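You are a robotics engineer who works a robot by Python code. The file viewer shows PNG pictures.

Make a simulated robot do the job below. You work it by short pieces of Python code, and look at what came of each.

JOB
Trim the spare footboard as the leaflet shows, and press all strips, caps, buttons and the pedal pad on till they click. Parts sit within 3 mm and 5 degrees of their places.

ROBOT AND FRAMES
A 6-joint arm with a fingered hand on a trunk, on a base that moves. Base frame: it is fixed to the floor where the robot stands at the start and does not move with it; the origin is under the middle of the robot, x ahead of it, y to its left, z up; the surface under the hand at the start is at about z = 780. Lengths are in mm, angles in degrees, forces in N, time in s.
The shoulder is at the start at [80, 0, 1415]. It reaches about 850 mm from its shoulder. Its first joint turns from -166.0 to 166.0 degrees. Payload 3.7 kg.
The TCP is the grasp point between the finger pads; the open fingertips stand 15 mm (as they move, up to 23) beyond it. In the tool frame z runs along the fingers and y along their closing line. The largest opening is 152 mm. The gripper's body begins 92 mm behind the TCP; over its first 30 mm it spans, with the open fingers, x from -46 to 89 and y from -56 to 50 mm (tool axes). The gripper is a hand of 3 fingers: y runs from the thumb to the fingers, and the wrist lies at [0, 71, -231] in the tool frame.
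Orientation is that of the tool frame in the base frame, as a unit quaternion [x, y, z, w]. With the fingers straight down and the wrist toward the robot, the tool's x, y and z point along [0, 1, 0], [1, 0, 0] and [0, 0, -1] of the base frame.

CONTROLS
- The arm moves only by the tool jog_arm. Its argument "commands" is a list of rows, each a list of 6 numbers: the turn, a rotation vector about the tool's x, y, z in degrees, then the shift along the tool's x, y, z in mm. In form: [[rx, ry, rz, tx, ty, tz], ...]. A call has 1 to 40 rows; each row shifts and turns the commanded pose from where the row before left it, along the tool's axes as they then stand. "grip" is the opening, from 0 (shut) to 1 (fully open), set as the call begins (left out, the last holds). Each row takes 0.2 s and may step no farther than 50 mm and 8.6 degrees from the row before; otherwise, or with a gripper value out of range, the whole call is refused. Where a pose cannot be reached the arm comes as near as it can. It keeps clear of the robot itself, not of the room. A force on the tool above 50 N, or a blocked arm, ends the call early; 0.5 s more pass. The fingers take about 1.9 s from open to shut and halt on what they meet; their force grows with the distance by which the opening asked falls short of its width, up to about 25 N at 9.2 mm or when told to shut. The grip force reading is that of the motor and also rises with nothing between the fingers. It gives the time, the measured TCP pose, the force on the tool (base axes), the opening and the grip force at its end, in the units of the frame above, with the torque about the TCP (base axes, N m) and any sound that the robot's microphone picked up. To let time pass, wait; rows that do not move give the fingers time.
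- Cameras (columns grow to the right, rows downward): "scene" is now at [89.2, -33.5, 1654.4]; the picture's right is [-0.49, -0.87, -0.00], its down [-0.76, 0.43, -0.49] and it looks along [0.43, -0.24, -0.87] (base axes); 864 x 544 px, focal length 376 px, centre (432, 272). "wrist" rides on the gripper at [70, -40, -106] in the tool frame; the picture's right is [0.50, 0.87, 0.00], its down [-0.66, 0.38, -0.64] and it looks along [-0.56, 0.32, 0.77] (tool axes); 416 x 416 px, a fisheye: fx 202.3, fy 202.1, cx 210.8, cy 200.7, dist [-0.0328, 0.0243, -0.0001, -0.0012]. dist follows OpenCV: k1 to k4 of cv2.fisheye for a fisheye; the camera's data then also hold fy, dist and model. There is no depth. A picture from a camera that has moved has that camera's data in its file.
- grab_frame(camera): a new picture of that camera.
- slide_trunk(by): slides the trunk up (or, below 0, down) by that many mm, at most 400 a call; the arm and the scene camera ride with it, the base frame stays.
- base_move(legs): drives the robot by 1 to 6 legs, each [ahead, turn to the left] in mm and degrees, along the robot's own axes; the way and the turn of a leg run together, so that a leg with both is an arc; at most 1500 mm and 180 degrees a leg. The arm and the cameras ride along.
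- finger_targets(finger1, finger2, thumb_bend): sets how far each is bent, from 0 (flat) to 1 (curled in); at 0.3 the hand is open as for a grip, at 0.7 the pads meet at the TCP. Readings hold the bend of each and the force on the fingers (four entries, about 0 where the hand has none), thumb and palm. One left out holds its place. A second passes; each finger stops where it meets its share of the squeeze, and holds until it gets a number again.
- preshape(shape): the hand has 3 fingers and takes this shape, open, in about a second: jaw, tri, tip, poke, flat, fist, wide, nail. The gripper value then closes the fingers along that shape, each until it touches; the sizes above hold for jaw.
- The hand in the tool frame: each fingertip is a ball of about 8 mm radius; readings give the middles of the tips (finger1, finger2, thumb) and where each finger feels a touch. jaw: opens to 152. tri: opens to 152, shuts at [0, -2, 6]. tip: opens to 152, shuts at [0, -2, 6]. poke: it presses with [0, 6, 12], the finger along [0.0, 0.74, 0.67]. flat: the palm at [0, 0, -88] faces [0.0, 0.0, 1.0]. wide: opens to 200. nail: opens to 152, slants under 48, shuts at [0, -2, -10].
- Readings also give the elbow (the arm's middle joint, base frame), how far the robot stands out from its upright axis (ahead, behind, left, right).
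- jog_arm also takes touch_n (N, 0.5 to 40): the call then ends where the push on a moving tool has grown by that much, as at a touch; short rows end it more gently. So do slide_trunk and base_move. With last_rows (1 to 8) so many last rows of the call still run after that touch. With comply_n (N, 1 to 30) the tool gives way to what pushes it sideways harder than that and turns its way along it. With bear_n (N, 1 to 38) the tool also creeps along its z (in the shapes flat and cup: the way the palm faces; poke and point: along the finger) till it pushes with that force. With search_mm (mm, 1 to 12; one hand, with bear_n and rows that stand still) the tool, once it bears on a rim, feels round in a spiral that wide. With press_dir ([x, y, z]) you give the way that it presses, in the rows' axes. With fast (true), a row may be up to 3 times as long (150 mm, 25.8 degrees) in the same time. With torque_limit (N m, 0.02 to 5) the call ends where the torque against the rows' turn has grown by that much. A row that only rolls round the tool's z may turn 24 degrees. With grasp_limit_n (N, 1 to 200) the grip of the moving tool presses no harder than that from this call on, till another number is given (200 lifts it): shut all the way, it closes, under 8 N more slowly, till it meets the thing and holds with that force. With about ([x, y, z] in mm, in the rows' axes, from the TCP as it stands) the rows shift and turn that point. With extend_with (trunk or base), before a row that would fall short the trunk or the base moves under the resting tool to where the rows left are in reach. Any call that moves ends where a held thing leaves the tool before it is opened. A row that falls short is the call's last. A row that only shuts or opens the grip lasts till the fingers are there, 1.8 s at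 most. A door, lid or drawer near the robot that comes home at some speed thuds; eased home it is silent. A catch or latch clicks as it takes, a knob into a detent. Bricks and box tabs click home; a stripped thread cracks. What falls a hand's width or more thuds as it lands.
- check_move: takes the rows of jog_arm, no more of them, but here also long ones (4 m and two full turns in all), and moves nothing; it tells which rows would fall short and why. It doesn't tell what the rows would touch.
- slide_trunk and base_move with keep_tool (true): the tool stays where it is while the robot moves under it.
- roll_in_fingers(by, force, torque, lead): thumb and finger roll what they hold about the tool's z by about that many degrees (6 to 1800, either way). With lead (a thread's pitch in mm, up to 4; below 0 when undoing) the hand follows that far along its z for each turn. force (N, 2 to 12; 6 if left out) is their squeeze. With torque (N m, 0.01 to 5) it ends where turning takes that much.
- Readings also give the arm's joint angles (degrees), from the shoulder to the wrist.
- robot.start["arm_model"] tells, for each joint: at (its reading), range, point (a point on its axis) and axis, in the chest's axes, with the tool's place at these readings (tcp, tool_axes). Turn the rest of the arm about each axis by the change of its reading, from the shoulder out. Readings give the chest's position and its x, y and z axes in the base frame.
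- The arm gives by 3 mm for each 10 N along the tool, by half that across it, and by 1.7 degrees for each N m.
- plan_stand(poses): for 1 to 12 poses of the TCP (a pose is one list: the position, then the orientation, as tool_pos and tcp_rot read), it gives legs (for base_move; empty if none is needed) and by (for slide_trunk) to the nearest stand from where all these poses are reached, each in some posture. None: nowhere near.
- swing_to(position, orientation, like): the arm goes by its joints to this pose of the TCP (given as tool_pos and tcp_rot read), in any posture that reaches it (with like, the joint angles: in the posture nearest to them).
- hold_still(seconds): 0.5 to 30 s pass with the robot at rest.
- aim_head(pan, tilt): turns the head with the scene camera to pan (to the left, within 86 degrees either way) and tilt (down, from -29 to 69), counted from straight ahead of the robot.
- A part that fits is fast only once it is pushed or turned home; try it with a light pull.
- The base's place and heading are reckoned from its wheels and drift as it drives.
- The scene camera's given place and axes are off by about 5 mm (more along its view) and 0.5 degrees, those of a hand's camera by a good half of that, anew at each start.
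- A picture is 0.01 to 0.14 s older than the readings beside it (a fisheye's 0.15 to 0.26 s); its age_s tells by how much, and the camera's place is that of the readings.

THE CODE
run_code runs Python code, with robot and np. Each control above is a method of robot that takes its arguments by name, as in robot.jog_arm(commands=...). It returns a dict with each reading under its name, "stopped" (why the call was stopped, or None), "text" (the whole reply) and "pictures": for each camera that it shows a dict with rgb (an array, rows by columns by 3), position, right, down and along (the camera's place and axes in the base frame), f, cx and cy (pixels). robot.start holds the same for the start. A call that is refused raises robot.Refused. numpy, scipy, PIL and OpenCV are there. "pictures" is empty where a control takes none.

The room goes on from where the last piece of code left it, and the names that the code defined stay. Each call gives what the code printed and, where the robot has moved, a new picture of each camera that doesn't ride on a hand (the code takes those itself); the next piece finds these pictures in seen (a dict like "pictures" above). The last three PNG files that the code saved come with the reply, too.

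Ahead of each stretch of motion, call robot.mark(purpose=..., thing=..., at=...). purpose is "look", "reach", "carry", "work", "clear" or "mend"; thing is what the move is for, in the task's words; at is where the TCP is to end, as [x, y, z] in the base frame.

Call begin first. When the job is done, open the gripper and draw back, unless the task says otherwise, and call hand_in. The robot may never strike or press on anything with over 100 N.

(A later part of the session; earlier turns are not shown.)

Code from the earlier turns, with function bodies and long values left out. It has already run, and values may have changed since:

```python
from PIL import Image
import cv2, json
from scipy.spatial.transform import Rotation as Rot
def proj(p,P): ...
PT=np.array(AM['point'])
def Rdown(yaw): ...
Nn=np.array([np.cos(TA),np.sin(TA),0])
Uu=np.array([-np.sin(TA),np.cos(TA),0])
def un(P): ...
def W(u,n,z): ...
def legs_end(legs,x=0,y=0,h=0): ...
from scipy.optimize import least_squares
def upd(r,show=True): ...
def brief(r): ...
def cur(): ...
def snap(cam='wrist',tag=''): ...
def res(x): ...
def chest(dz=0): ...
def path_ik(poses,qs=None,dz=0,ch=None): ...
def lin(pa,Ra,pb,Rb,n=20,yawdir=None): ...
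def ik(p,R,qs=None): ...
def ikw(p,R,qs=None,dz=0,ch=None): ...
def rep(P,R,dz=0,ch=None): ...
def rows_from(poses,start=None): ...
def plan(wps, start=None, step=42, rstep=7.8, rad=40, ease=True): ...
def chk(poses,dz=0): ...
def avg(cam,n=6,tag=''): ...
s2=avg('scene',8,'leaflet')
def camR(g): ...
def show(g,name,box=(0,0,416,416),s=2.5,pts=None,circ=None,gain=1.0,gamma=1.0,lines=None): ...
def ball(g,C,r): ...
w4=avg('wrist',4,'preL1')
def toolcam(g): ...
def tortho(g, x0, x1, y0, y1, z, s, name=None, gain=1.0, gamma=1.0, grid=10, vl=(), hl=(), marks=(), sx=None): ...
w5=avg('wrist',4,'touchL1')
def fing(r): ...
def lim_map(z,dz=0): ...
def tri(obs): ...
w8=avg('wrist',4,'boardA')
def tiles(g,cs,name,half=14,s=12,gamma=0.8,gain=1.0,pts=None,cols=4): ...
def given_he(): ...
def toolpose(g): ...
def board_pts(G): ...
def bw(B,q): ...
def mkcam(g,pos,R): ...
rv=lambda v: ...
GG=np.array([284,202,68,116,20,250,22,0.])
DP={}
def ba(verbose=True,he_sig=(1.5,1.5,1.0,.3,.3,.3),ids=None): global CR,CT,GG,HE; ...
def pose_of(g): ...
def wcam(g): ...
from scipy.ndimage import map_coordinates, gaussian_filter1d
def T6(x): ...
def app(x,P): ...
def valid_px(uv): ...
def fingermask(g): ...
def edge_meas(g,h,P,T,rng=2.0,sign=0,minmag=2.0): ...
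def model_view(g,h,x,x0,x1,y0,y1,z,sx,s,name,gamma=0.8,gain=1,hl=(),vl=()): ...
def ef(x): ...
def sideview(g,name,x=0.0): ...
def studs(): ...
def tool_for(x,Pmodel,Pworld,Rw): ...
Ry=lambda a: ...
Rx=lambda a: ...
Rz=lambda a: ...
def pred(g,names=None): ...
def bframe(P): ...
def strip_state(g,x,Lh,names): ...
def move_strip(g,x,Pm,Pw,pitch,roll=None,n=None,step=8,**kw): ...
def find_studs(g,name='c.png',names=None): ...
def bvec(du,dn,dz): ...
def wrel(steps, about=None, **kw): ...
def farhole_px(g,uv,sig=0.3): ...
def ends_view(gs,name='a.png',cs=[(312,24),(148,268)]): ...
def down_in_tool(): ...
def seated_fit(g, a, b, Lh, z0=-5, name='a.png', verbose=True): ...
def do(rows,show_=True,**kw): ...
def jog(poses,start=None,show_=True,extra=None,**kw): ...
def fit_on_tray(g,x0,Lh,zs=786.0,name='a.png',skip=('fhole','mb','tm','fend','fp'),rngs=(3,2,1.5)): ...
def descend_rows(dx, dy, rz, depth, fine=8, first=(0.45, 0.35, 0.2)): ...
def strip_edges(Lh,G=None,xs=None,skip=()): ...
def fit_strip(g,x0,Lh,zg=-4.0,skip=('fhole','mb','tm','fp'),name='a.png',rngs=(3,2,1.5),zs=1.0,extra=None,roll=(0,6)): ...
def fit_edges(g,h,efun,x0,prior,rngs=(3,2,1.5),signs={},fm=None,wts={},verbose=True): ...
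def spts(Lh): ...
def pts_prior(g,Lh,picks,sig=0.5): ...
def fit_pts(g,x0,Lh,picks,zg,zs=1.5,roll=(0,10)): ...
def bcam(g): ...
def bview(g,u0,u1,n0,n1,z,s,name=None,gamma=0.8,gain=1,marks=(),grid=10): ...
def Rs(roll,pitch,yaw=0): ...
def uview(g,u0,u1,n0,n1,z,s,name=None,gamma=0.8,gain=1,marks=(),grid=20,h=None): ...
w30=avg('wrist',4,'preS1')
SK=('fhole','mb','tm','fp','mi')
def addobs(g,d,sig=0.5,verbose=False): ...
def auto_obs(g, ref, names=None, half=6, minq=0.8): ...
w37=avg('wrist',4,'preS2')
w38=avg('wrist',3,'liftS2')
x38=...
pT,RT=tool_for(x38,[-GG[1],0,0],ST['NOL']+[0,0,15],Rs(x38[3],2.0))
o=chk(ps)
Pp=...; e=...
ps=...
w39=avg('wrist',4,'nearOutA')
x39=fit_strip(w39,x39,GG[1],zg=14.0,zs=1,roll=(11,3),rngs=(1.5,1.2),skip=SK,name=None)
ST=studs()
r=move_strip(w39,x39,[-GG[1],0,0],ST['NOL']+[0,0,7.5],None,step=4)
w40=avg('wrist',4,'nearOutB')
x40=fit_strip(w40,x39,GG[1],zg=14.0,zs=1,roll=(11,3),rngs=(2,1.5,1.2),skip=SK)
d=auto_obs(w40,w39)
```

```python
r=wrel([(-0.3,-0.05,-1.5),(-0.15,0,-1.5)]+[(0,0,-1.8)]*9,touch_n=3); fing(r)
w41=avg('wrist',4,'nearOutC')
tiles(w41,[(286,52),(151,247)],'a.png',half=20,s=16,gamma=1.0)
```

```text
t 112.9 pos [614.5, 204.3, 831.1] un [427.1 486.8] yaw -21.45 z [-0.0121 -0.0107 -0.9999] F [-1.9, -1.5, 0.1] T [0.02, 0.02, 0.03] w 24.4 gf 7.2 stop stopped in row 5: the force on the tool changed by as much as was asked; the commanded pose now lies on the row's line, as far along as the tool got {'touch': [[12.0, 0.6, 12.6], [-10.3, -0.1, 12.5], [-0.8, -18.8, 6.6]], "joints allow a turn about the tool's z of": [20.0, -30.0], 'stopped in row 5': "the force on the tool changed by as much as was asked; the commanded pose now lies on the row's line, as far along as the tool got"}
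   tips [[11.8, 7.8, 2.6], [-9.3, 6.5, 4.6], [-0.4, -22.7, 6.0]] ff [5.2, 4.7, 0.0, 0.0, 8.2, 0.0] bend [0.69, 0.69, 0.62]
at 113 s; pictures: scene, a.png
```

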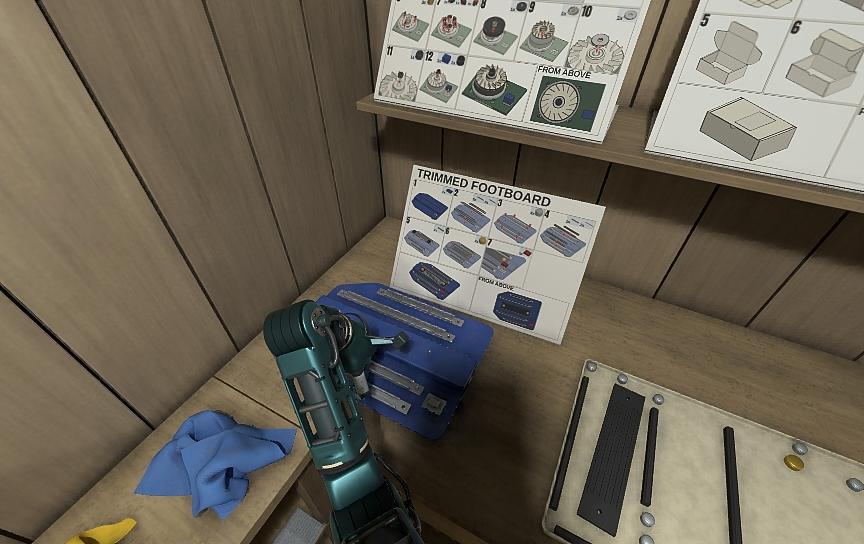

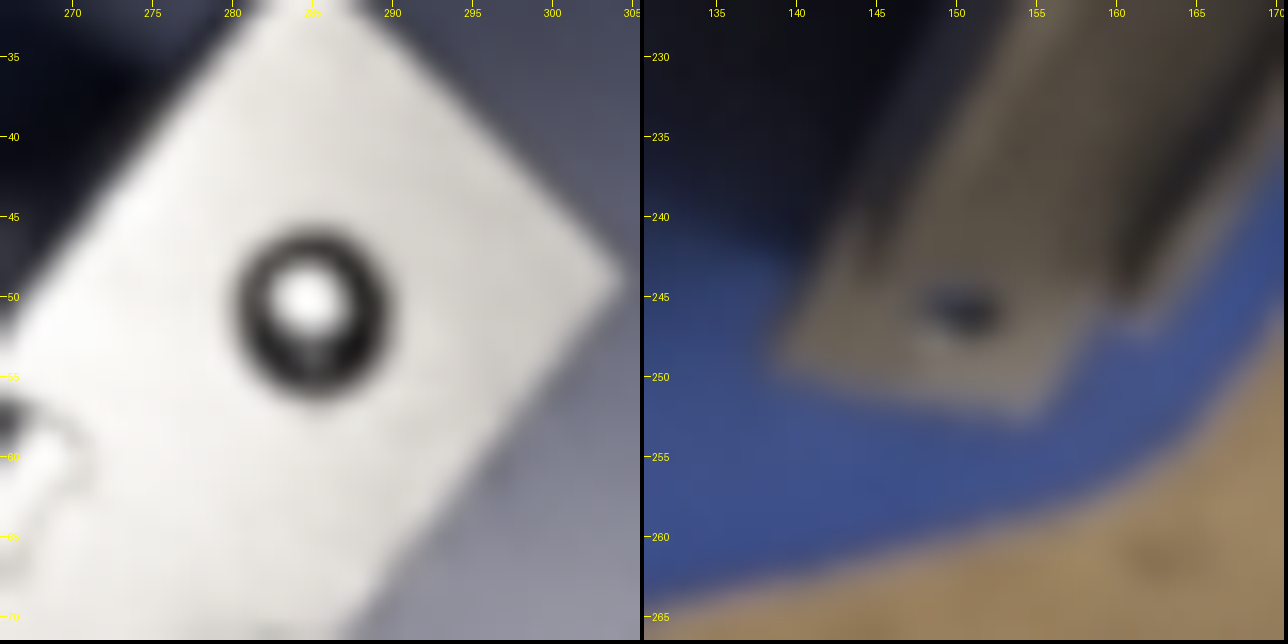

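```python
x41=fit_strip(w41,x40+[0,0,2.5,0,-1.7,0],GG[1],zg=14.0,zs=1,roll=(11,3),rngs=(2,1.5,1.2),skip=SK)
find_studs(w41)
d=auto_obs(w41,w40); print(d); addobs(w41,d)
strip_state(w41,x41,GG[1],('NOR','NOL')); print(GG)
```

```text
{'mo': (29, 0.08, 0.21), 'pi': (28, -0.04, 0.25), 'po': (27, -0.19, 0.33), 'tp': (8, 0.07, 0.09), 'end': (8, -0.18, 0.05), 'fend': (8, 0.05, 0.13), 'wend': (4, 0.24, 0.16), 'hole': (24, 0.01, 0.18)}
strip pose [98.65 -7.11 15.9  14.11 -1.35  1.7 ] near hole [98.7 -7.1 15.9] far hole [-99.5 -13.   11.2] at fingers [  0.  -10.   13.6]
{'FIL': [15.7, 218.0], 'CL': [42.0, 231.7], 'NIL': [98.9, 260.3], 'NIR': [213.7, 4.8], 'NOL': [151.0, 242.5], 'NOR': [284.0, 50.2]}
{'FIL': (np.float64(15.93), np.float64(217.81), 0.5), 'CL': (np.float64(42.21), np.float64(231.49), 0.5), 'NIR': (np.float64(214.6), np.float64(5.58), 0.5)}
res {'FIL': [-0.0, 0.0], 'CL': [0.1, 0.1], 'NIR': [-0.1, -0.1]} DP [ 0.26 -0.2   0.22 -0.01 -0.02  0.06]
near hole - stud (u,n,z) [0.74 0.27 2.75]  far hole - stud [0.73 0.31 4.73]
world roll,pitch,yaw [ 1.374e+01 -5.700e-01  1.000e-02]
[ 2.79065050e+02  1.98404943e+02  6.82471169e+01  1.16468662e+02
  8.79811558e+00  2.29623640e+02  2.33964190e+01 -2.04128460e-01]
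at 113 s; pictures: a.png, c.png
```

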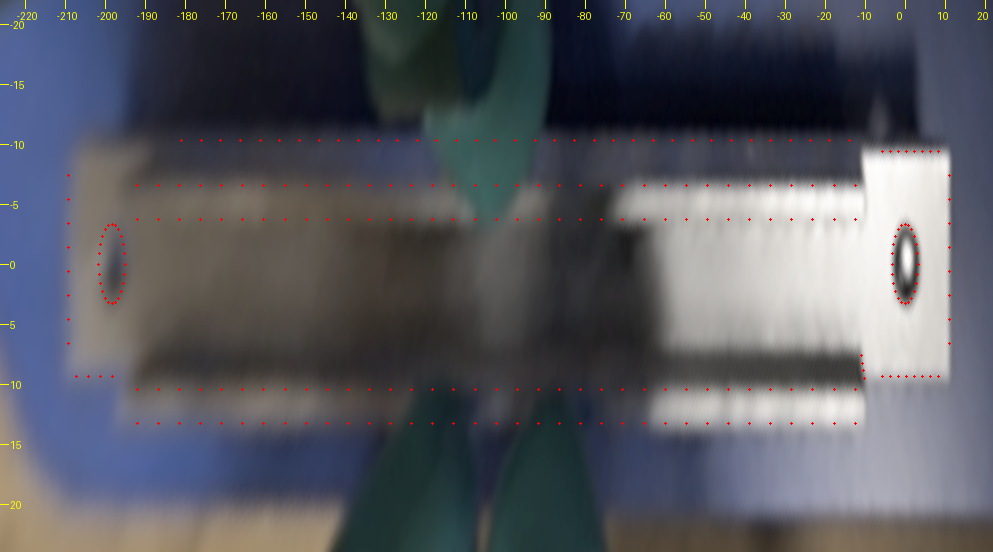

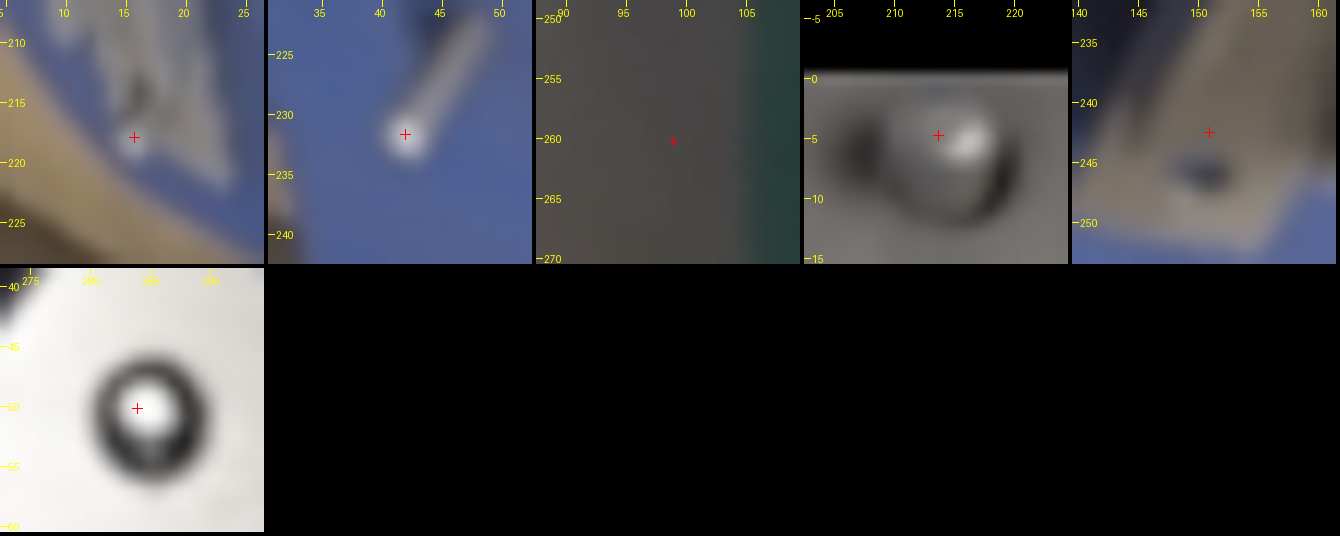

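```python
r=wrel([(-1.0,-0.6,0),(-0.4,-0.2,-0.7)]+[(0,0,-1.5)]*8,touch_n=4); fing(r)
w42=avg('wrist',4,'nearOutD')
tiles(w42,[(286,52),(151,247)],'a.png',half=20,s=16,gamma=1.0)
```

```text
t 115.4 pos [614.9, 202.1, 823.3] un [425.2 488. ] yaw -20.94 z [-0.0099 -0.0068 -0.9999] F [0.2, 0.3, -0.1] T [-0.02, -0.02, 0.02] w 24.1 gf 7.1 stop stopped in row 10: the force on the tool changed by as much as was asked; the commanded pose now lies on the row's line, as far along as the tool got {'touch': [[11.9, 1.9, 11.7], [-8.8, -0.5, 13.1], [0.2, -16.9, 7.2]], "joints allow a turn about the tool's z of": [20.0, -30.0], 'stopped in row 10': "the force on the tool changed by as much as was asked; the commanded pose now lies on the row's line, as far along as the tool got"}
   tips [[11.8, 7.8, 2.6], [-9.3, 6.5, 4.6], [-0.4, -22.7, 6.0]] ff [2.9, 5.9, 0.0, 0.0, 8.2, 0.0] bend [0.68, 0.69, 0.62]
at 115 s; pictures: scene, a.png
```

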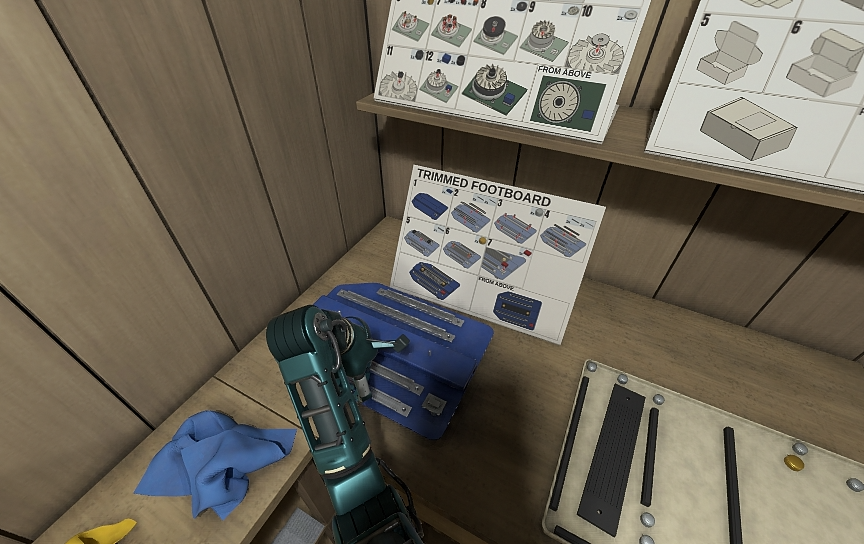

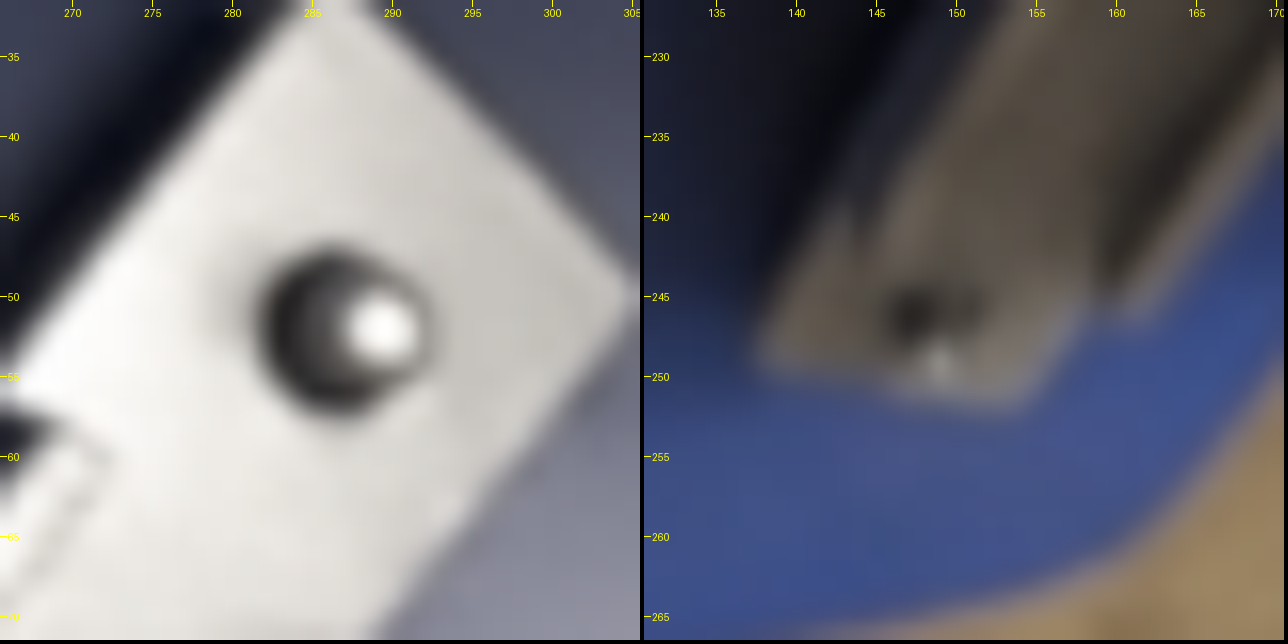

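```python
def cap_model(C,r,hc,ht,n=36):
    th=np.linspace(0,2*np.pi,n); ring=lambda rr,z:np.stack([C[0]+rr*np.cos(th),C[1]+rr*np.sin(th),np.full(n,C[2]+z)],1)
    return [ring(r,0),ring(r,hc)]
O=Image.new('RGB',(1360,900))
O.paste(tiles(w5,[(365,80),(347,126)],None,half=24,s=9,gamma=0.8),(0,0))
O.paste(tiles(w4,[(341,78)],None,half=24,s=9,gamma=0.8),(880,0))
O.paste(tiles(w37,[(157,252),(245,263)],None,half=16,s=13,gamma=0.6),(0,445))
O.paste(tiles(w30,[(61,233)],None,half=16,s=13,gamma=0.8),(880,445))
O.save('a.png')
```

```text
at 115 s; pictures: a.png
```

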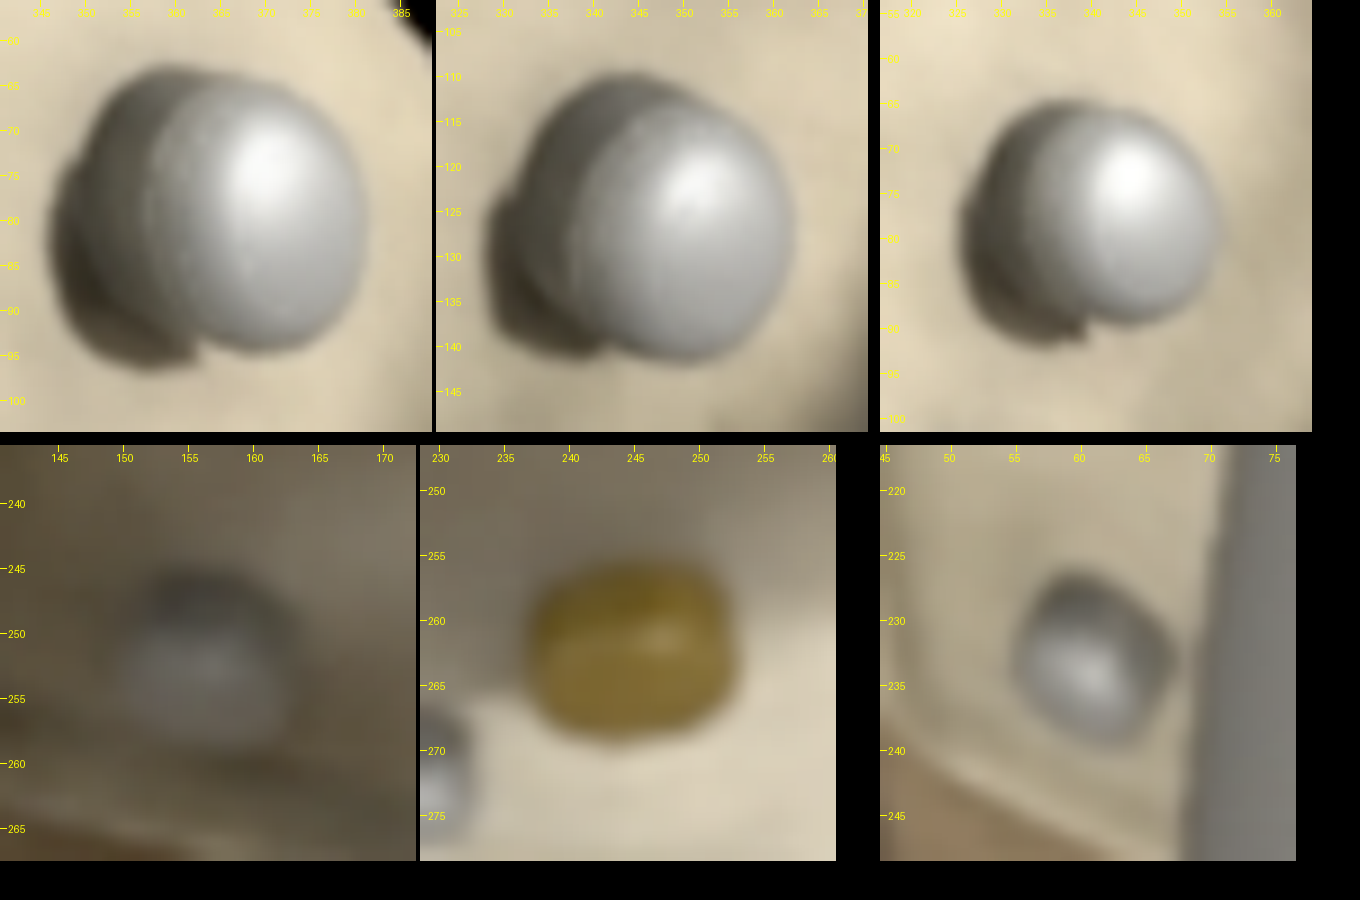

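```python
h5=wcam(w5)
def ringP(C,r,z,n=90,Rm=np.eye(3)):
    th=np.linspace(0,2*np.pi,n); return np.asarray(C,float)+np.stack([r*np.cos(th),r*np.sin(th),np.full(n,z)],1)@Rm.T
def ext(uv): return np.array([uv[:,0].min(),uv[:,0].max(),uv[:,1].min(),uv[:,1].max()])
for nm,top,base,guess in [('c2',(356.5,np.nan,64.6,94.8),(349.5,np.nan,62.7,np.nan),W(-82,490,784)),('c1',(337.3,np.nan,112.5,141.7),(331.0,np.nan,109.6,np.nan),W(-80,522,784))]:
    def f(x):
        C=[x[0],x[1],784]; r_=np.r_[ext(proj(h5,ringP(C,x[2],x[3])))-top,ext(proj(h5,ringP(C,x[2],0)))-base]; return r_[~np.isnan(r_)]
    s=least_squares(f,[guess[0],guess[1],9.5,8]); print(nm,s.x.round(2),un([*s.x[:2],0]).round(1),s.fun.round(1))
    x=s.x; C=[x[0],x[1],784]
    L=[proj(h5,ringP(C,x[2],0)),proj(h5,ringP(C,x[2],x[3]))]+[proj(h5,ringP(C,x[2]*np.sqrt(1-(k/4.)**2),x[3]+k)) for k in (2,3,3.9)]
    tiles(w5,[proj(h5,np.array(C)+[0,0,6])],nm+'.png',half=24,s=14,pts=L)
```

```text
c2 [ 421.72 -264.82    9.01    6.89] [-80.1 491.5] [ 0.  -0.2  0.  -0.   0.2]
c1 [ 451.7  -275.76    9.3     7.03] [-78.5 523.4] [-0.2  0.4 -0.   0.2 -0.4]
at 115 s; pictures: c2.png, c1.png
```

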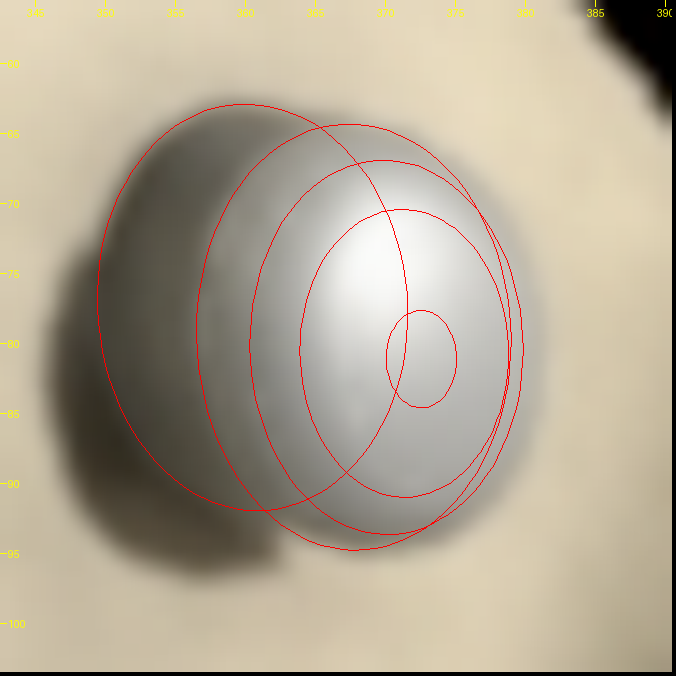

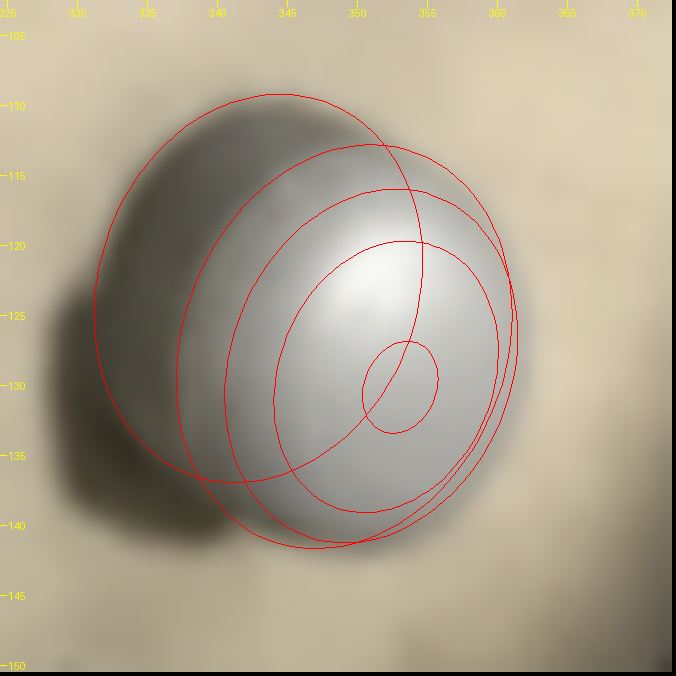

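```python
CAPS=dict(c1=(-78.5,523.4),c2=(-80.1,491.5),c3=(-81,744),c4=(-15,758),c5=(45,759),c6=(-304,757),c7=(-374,731),c8=(-412,743))
def stand(u,n,hd,z):
    c=W(u,n,z); A=Rz(hd-22.87); return c-A@[2.5,0,0],A
def scan(ch,items,rels=(-15,-30,-50)):
    c,A=ch; sh=c+A@PT[1]
    for nm,(u,n,z) in items.items():
        P=W(u,n,z); hd=np.degrees(np.arctan2(*(P-sh)[[1,0]])); s=''
        for ry in rels: s+=' | yaw %d '%(hd+ry)+rep(P,Rdown(hd+ry),ch=ch)
        print(nm,'hd %d'%hd,s)
SU={k:(*un(v),826) for k,v in studs().items()}
for dz in (0,50):
    print('P dz',dz); scan(chest(dz),{**{k:(*CAPS[k],799) for k in ('c1','c2','c3','c4','c5')},'c2up':(*CAPS['c2'],860),**{k:SU[k] for k in ('NIL','NOL','NOR','NIR','FOR')}},rels=(-15,-30))
print('Q'); scan(stand(-25,125,-15,1177),{**{k:(*CAPS[k],799) for k in ('c6','c7','c8')},**{k:SU[k] for k in ('FOR','FIR','NIR','NOR','NOL')}},rels=(-15,-30))
print('R'); scan(stand(135,125,38,1177),{**{k:(*CAPS[k],799) for k in ('c3','c4','c5')},**{k:SU[k] for k in ('FOL','FIL','FOR')}},rels=(-15,-30))
```

```text
P dz 0
c1 hd -50  | yaw -65 [24, 12, 129, -12, -102, -168] e0.0 elb [50, 295] z849 | yaw -80 [21, 13, 127, -23, -105, -157] e0.0 elb [52, 304] z852
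c2 hd -53  | yaw -68 [26, 8, 134, -12, -104, -168] e0.0 elb [55, 275] z843 | yaw -83 [23, 9, 132, -24, -107, -157] e0.0 elb [57, 283] z845
c3 hd -40  | yaw -55 [15, 42, 75, -11, -78, -164] e0.0 elb [25, 444] z945 | yaw -70 [13, 43, 72, -21, -81, -149] e0.0 elb [31, 451] z951
c4 hd -33  | yaw -48 [8, 41, 76, -11, -78, -164] e0.0 elb [54, 448] z942 | yaw -63 [7, 43, 73, -21, -81, -149] e0.0 elb [62, 455] z949
c5 hd -27  | yaw -42 [2, 40, 78, -11, -80, -165] e0.0 elb [81, 445] z937 | yaw -57 [0, 41, 75, -21, -82, -150] e0.0 elb [89, 451] z943
c2up hd -53  | yaw -68 [26, 16, 140, -14, -115, -171] e8.7 elb [36, 314] z858 | yaw -83 [22, 16, 138, -27, -115, -163] e13.9 elb [44, 317] z857
NIL hd 33  | yaw 18 [-58, 53, 57, -11, -72, -163] e0.0 elb [342, 355] z998 | yaw 3 [-60, 55, 53, -22, -74, -147] e0.0 elb [352, 351] z1009
NOL hd 32  | yaw 17 [-58, 36, 92, -11, -90, -166] e0.0 elb [288, 322] z922 | yaw 2 [-60, 37, 90, -21, -92, -153] e0.0 elb [297, 318] z926
NOR hd 15  | yaw 0 [-42, 17, 129, -12, -107, -169] e0.0 elb [182, 299] z860 | yaw -14 [-45, 18, 127, -24, -109, -159] e0.0 elb [191, 299] z863
NIR hd 11  | yaw -3 [-38, 22, 120, -12, -103, -169] e0.0 elb [190, 327] z872 | yaw -18 [-40, 23, 118, -23, -105, -158] e0.0 elb [199, 326] z875
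FOR hd 0  | yaw -14 [-26, 45, 74, -11, -81, -165] e0.0 elb [209, 439] z959 | yaw -29 [-28, 46, 71, -21, -83, -150] e0.0 elb [219, 439] z965
P dz 50
c1 hd -50  | yaw -65 [24, 7, 123, -12, -91, -166] e0.0 elb [63, 267] z891 | yaw -80 [21, 8, 121, -23, -94, -152] e0.0 elb [64, 275] z893
c2 hd -53  | yaw -68 [26, 2, 128, -12, -92, -166] e0.0 elb [71, 244] z886 | yaw -83 [23, 4, 126, -23, -96, -152] e0.0 elb [70, 252] z888
c3 hd -40  | yaw -55 [15, 39, 68, -12, -69, -163] e0.0 elb [27, 434] z984 | yaw -70 [13, 41, 65, -22, -72, -146] e0.0 elb [34, 443] z991
c4 hd -33  | yaw -48 [8, 39, 69, -12, -70, -163] e0.0 elb [56, 438] z982 | yaw -63 [7, 40, 66, -22, -73, -146] e0.0 elb [63, 446] z989
c5 hd -27  | yaw -42 [2, 37, 72, -12, -71, -163] e0.0 elb [82, 434] z976 | yaw -57 [0, 39, 69, -22, -74, -146] e0.0 elb [89, 441] z982
c2up hd -53  | yaw -68 [26, 10, 135, -13, -106, -169] e0.0 elb [51, 283] z896 | yaw -83 [23, 11, 133, -24, -109, -158] e0.0 elb [53, 291] z898
NIL hd 33  | yaw 18 [-58, 51, 50, -12, -63, -161] e0.0 elb [337, 352] z1039 | yaw 3 [-60, 53, 45, -23, -66, -143] e0.0 elb [348, 349] z1051
NOL hd 32  | yaw 17 [-58, 32, 87, -11, -81, -165] e0.0 elb [273, 313] z957 | yaw 2 [-60, 34, 85, -21, -84, -150] e0.0 elb [282, 309] z962
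NOR hd 15  | yaw 0 [-42, 11, 124, -12, -96, -167] e0.0 elb [159, 274] z898 | yaw -14 [-45, 12, 122, -23, -99, -154] e0.0 elb [168, 275] z900
NIR hd 11  | yaw -3 [-38, 16, 115, -11, -93, -167] e0.0 elb [172, 303] z909 | yaw -18 [-40, 18, 113, -22, -96, -154] e0.0 elb [181, 305] z911
FOR hd 0  | yaw -14 [-26, 42, 69, -11, -73, -163] e0.0 elb [204, 428] z995 | yaw -29 [-28, 43, 66, -22, -76, -147] e0.0 elb [214, 430] z1003
Q
c6 hd -47  | yaw -62 [8, 51, 56, -12, -68, -163] e0.0 elb [-157, 463] z987 | yaw -77 [6, 53, 52, -22, -71, -145] e0.0 elb [-151, 472] z997
c7 hd -54  | yaw -69 [15, 53, 51, -12, -66, -162] e0.0 elb [-192, 455] z1000 | yaw -84 [13, 56, 46, -23, -68, -144] e0.0 elb [-187, 465] z1012
c8 hd -56  | yaw -71 [17, 67, 21, -14, -50, -158] e0.0 elb [-220, 477] z1074 | yaw -86 [16, 70, 13, -27, -51, -136] e4.3 elb [-215, 486] z1093
FOR hd 12  | yaw -2 [-52, 61, 40, -12, -63, -161] e0.0 elb [144, 452] z1041 | yaw -17 [-54, 64, 32, -23, -64, -142] e0.0 elb [156, 452] z1060
FIR hd 14  | yaw 0 [-55, 50, 62, -11, -74, -164] e0.0 elb [137, 420] z987 | yaw -15 [-56, 52, 59, -21, -77, -148] e0.0 elb [148, 418] z995
NIR hd 24  | yaw 9 [-65, 34, 97, -11, -92, -167] e0.0 elb [122, 341] z912 | yaw -5 [-67, 35, 95, -21, -95, -154] e0.0 elb [131, 338] z916
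NOR hd 28  | yaw 13 [-69, 29, 105, -11, -96, -168] e0.0 elb [115, 316] z896 | yaw -1 [-71, 30, 103, -22, -99, -155] e0.0 elb [124, 312] z900
NOL hd 39  | yaw 24 [-79, 60, 43, -12, -64, -162] e0.0 elb [237, 335] z1035 | yaw 9 [-81, 63, 36, -23, -65, -143] e0.0 elb [247, 330] z1052
R
c3 hd -48  | yaw -63 [61, 51, 55, -12, -68, -162] e0.0 elb [68, 450] z990 | yaw -78 [60, 53, 50, -22, -70, -145] e0.0 elb [74, 460] z1001
c4 hd -41  | yaw -56 [55, 48, 61, -11, -71, -163] e0.0 elb [101, 452] z976 | yaw -71 [53, 50, 57, -22, -73, -146] e0.0 elb [107, 461] z985
c5 hd -36  | yaw -51 [50, 45, 68, -11, -74, -164] e0.0 elb [130, 447] z960 | yaw -66 [48, 47, 64, -22, -77, -148] e0.0 elb [137, 454] z968
FOL hd 9  | yaw -5 [4, 59, 43, -12, -64, -162] e0.0 elb [357, 444] z1033 | yaw -20 [2, 62, 37, -23, -66, -143] e0.0 elb [369, 445] z1050
FIL hd 17  | yaw 2 [-4, 63, 35, -12, -60, -161] e0.0 elb [398, 423] z1053 | yaw -12 [-6, 68, 25, -24, -60, -140] e0.0 elb [411, 423] z1080
FOR hd -8  | yaw -23 [21, 42, 80, -11, -84, -165] e0.0 elb [257, 429] z946 | yaw -38 [19, 43, 78, -21, -86, -151] e0.0 elb [267, 431] z952
at 115 s; pictures: none, as the robot has not moved
```

```python
robot.mark(purpose='clear',thing='second short metal strip',at=(cur()[0]+[0,0,50]).round().tolist())
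r=do([[0,0,0,0,0,0]],grip=0.26)
r=upd(robot.slide_trunk(by=50))
w43=avg('wrist',3,'step2done')
Rg=Rdown(-83); Pg=W(*CAPS['c2'],0)
robot.mark(purpose='reach',thing='cap',at=(Pg+[0,0,799]).round().tolist())
ps=plan([(W(170,560,876),Rdown(-45)),(Pg+[0,0,862]+40*Uu+10*Nn,Rdown(-78)),(Pg+[0,0,826],Rg)],step=45,rstep=8,rad=60); chk(ps); print(len(ps))
cm=robot.check_move(commands=rows_from(ps+[(Pg+[0,0,797],Rg)]))['text']; print(cm)
if cm.startswith('every'):
    r=jog(ps,grip=0.19); fing(r)
    w44=avg('wrist',4,'preC2'); show(w44,'b.png'); show(w43,'a.png',gamma=0.8)
```

```text
t 116.8 pos [614.4, 202.6, 823.9] un [425.5 487.4] yaw -20.94 z [-0.0087 -0.0084 -0.9999] F [0.0, -0.5, -0.1] T [-0.02, 0.02, 0.0] w 41.3 gf 0.1 stop None {'mean force': [0.28, -0.11, 0.05], "joints allow a turn about the tool's z of": [20.0, -30.0]}
t 117.9 pos [613.3, 202.6, 872.2] un [425.  486.3] yaw -20.94 z [-0.0087 -0.0084 -0.9999] F [0.0, 0.3, -0.6] T [0.0, 0.03, -0.02] w 41.1 gf 0.0 stop None {}
max err 0.0 J6min -112 J7 -157..-145 J4min 111 elbow zmin 892 (n 267)
14
every row is in reach
fingertips at the last pose, as now bent (base frame): [[396.0, -254.0, 792.0], [444.0, -248.0, 792.0], [425.0, -293.0, 793.0]]
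t 121.3 pos [424.5, -264.2, 826.9] un [-78.5 493.8] yaw -83.23 z [ 0.0021 -0.0019 -1.    ] F [-0.3, 0.0, -0.1] T [-0.02, 0.04, -0.02] w 27.6 gf 0.0 stop None {"joints allow a turn about the tool's z of": [30.0, -20.0]}
   tips [[19.7, 10.8, 5.9], [-18.7, 10.5, 6.2], [0.2, -23.5, 6.3]] ff [0.0, 0.1, 0.1, 0.1, 0.1, 0.1] bend [0.62, 0.62, 0.63]
at 121 s; pictures: scene, b.png, a.png
```

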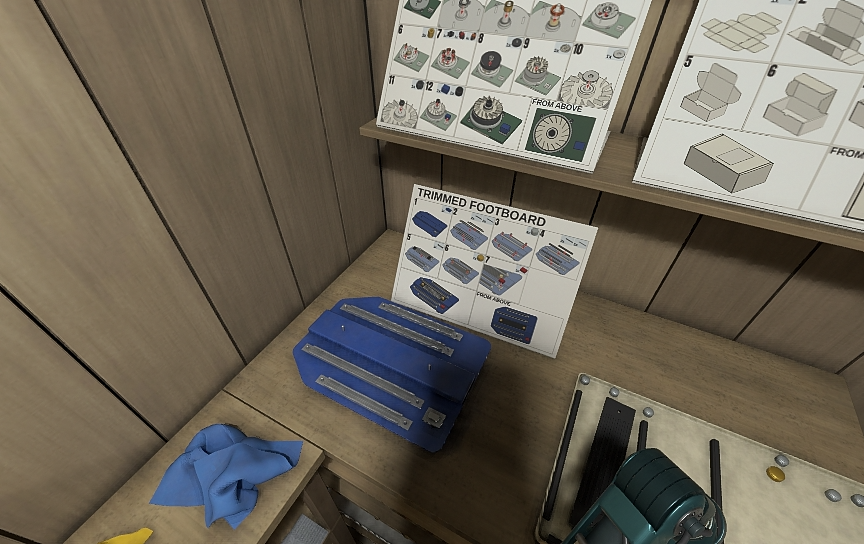

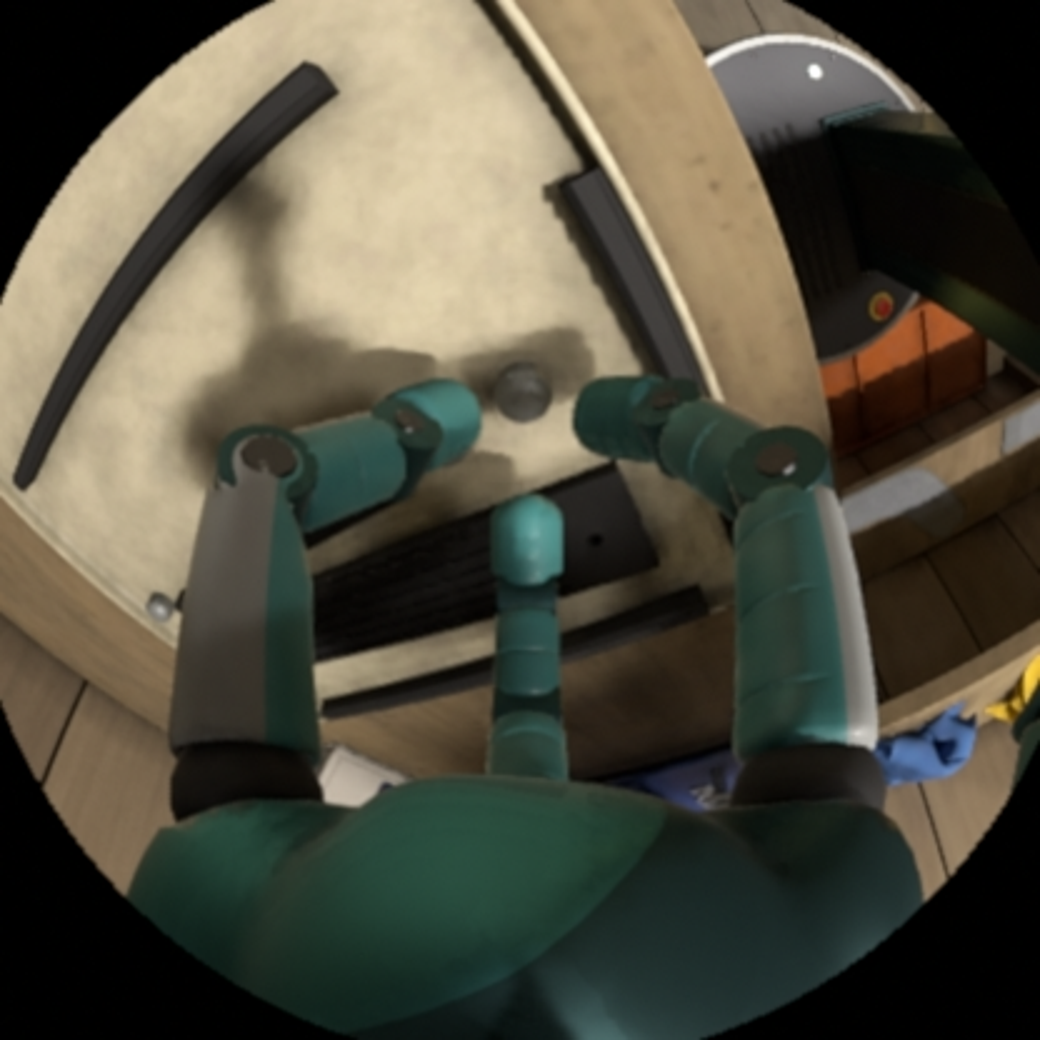

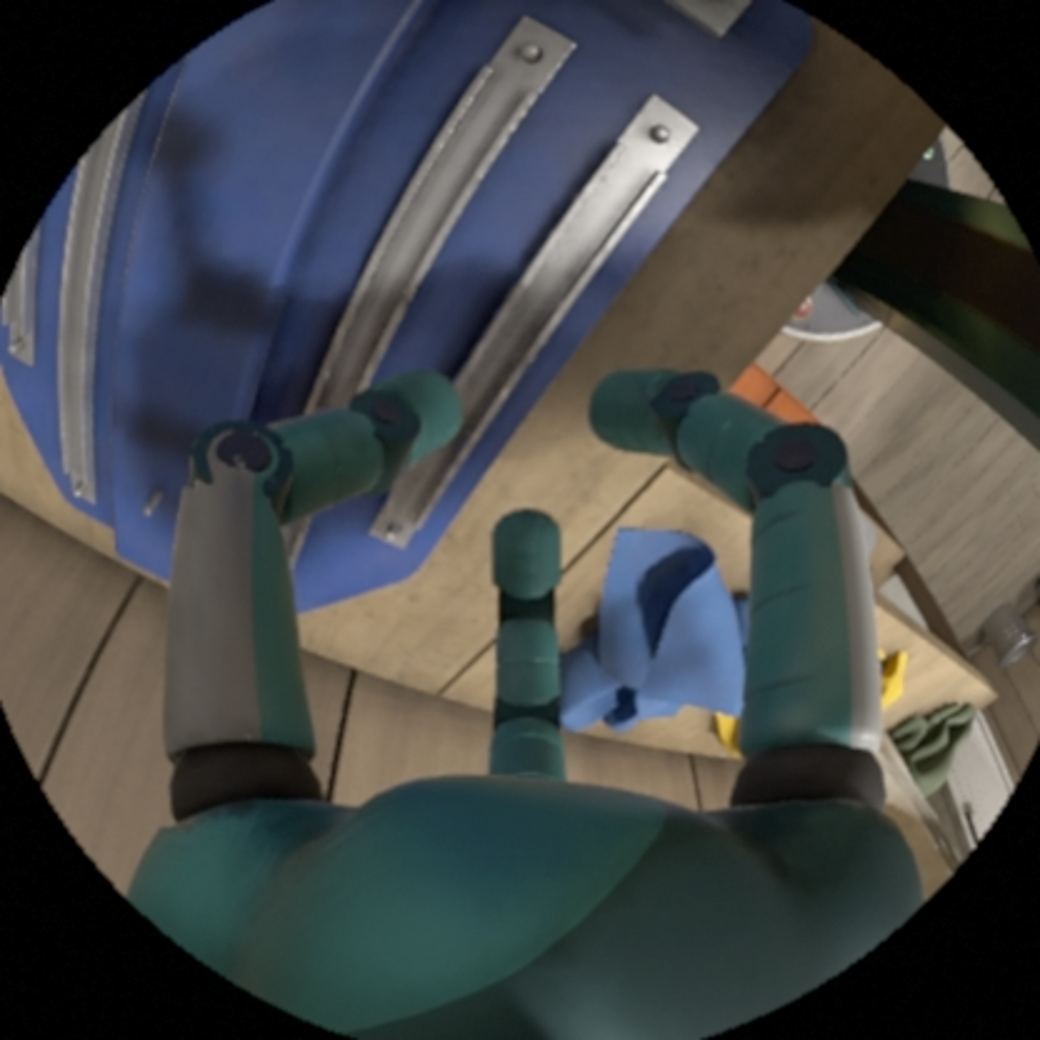

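```python
CAPG=dict(r=9.15,hc=7.5,hd=5.3)
def round_pts(G):
    # model with z down, origin at the bottom centre
    L=[ringP([0,0,0],G['r'],0,48),ringP([0,0,0],G['r'],-G['hc'],48)]
    for a in np.radians([15,30,45,60,75,88]): L.append(ringP([0,0,0],G['r']*np.cos(a),-G['hc']-G['hd']*np.sin(a),48))
    return np.vstack(L)
def fit_round(g,h,x0,prior,G=None,rngs=(4,2.5,1.5),name='a.png',free_geom=False,angles=None,fm=None,half=26,s=12,gamma=0.7):
    G=dict(G or CAPG); x=np.array(x0,float); fm=fingermask(g) if fm is None else fm
    A=np.radians(np.arange(0,360,7.5) if angles is None else angles); Nv=np.stack([np.cos(A),np.sin(A)],1); im=g['rgb'].astype(np.float32)
    def uvs(x):
        GG_=dict(r=x[6],hc=x[7],hd=x[8]) if free_geom else G
        return proj(h,app(x,round_pts(GG_)))
    for rg in rngs:
        uv=uvs(x); q0_=uv[(uv@Nv.T).argmax(0)]; ss=np.arange(-rg-1,rg+1.01,0.125); Tv=np.stack([-Nv[:,1],Nv[:,0]],1); prof=0
        for k in (-0.8,0,0.8):
            q=q0_[:,None]+ss[None,:,None]*Nv[:,None]+k*Tv[:,None]
            prof=prof+np.stack([map_coordinates(im[...,c],[q[...,1],q[...,0]],order=1,mode='nearest') for c in range(3)],-1)/3
        mag=np.linalg.norm(gaussian_filter1d(prof,4,axis=1,order=1)*8,axis=-1)/1.73
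        mg=np.where(np.abs(ss)<=rg,mag,-1); off=ss[mg.argmax(1)]; q=q0_+off[:,None]*Nv
        qi=np.clip(np.round(q).astype(int),0,415); ok=(np.abs(off)<rg-0.1)&(mg.max(1)>1.5)&~fm[qi[:,1],qi[:,0]]
        def f(x):
            z=(((uvs(x)@Nv.T).max(0)-(q*Nv).sum(1))[ok])/0.4
            return np.r_[np.sign(z)*np.sqrt(np.log1p(z*z)),prior(x)]
        sol=least_squares(f,x); x=sol.x
    rr=((uvs(x)@Nv.T).max(0)-(q*Nv).sum(1))[ok]
    print('round fit',x.round(2),'n',ok.sum(),'median %.2f mad %.2f'%(np.median(rr),np.median(np.abs(rr))))
    if name:
        uv=uvs(x); hull=uv[cv2.convexHull(uv.astype(np.float32),returnPoints=False)[:,0]]
        I=tiles(g,[uv.mean(0)],None,half=half,s=s,gamma=gamma,pts=[np.vstack([hull,hull[:1]])]+list(q[ok])); I0=tiles(g,[uv.mean(0)],None,half=half,s=s,gamma=gamma)
        O=Image.new('RGB',(2*I.width,I.height)); O.paste(I,(0,0)); O.paste(I0,(I.width,0)); O.save(name)
    return x
def cap_on_tray(g,uvn,G=None,zs=784.0,**kw):
    p,R=pose_of(g); P=R.T@(W(*uvn,zs)-p); e=Rot.from_matrix(R.T@Rdown(np.degrees(np.arctan2(-R[1,1],-R[0,1])))).as_euler('xyz',degrees=True)
    x=fit_round(g,toolcam(g),[*P,*e],lambda x:np.r_[((p+R@x[:3])[2]-zs)/0.2,(x[3:6]-e)/0.1],G=G,**kw)
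    print('  world',un(p+R@x[:3]).round(1)); return x
xc=cap_on_tray(w44,CAPS['c2'])
```

```text
round fit [ 2.85 -3.04 42.81 -0.13  0.06 -0.  ] n 43 median 0.02 mad 0.13
  world [-82.8 492.4]
at 121 s; pictures: a.png
```

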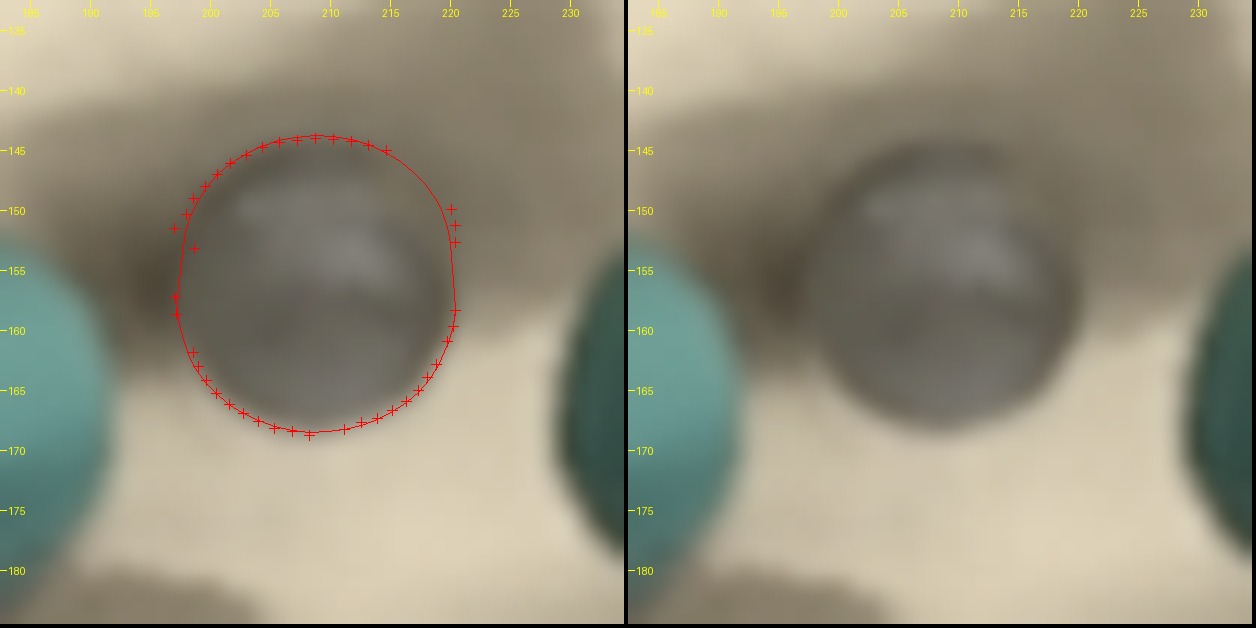

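```python
r=do(descend_rows(2.85,-2.7,0,34,12),touch_n=2.5); fing(r)
w45=avg('wrist',2,'touchC2')
xc=cap_on_tray(w45,(-82.8,492.4))
r=do([[0,0,0,0,0,0]]*4,grip=0,grasp_limit_n=6,bear_n=1.5); fing(r)
w46=avg('wrist',3,'closedC2')
tiles(w46,[(210,176)],'b.png',half=40,s=10,gamma=0.7)
```

```text
t 123.7 pos [419.4, -268.4, 801.2] un [-84.3 490.7] yaw -83.23 z [ 0.0021 -0.0019 -1.    ] F [-1.0, 0.8, -0.6] T [0.04, 0.0, 0.0] w 28.1 gf 0.1 stop stopped in row 10: the force on the tool changed by as much as was asked; the commanded pose now lies on the row's line, as far along as the tool got {'touch': [None, [-17.4, 12.4, 16.0], None], "joints allow a turn about the tool's z of": [40.0, -20.0], 'stopped in row 10': "the force on the tool changed by as much as was asked; the commanded pose now lies on the row's line, as far along as the tool got"}
   tips [[20.1, 11.3, 6.6], [-18.7, 10.5, 6.2], [0.2, -23.5, 6.3]] ff [0.0, 0.3, 0.1, 0.1, 0.1, 0.0] bend [0.62, 0.63, 0.63]
round fit [-2.67  1.1  16.73 -0.09  0.02  0.  ] n 38 median -0.22 mad 0.33
  world [-81.4 492.4]
t 125.1 pos [419.3, -268.4, 801.1] un [-84.3 490.6] yaw -83.23 z [ 0.0021 -0.0019 -1.    ] F [0.4, -0.5, 0.7] T [0.0, -0.01, 0.04] w 14.3 gf 5.6 stop None {'mean force': [0.16, -0.04, 1.13], 'touch': [[7.8, 5.5, 7.2], [-8.5, 4.6, 7.7], [-0.9, -8.6, 7.0]], "joints allow a turn about the tool's z of": [40.0, -20.0]}
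   tips [[13.6, 7.1, 5.3], [-13.2, 6.6, 6.0], [-0.4, -15.2, 6.0]] ff [5.1, 5.6, 0.0, 0.1, 5.3, 0.0] bend [0.67, 0.67, 0.66]
at 125 s; pictures: scene, a.png, b.png
```

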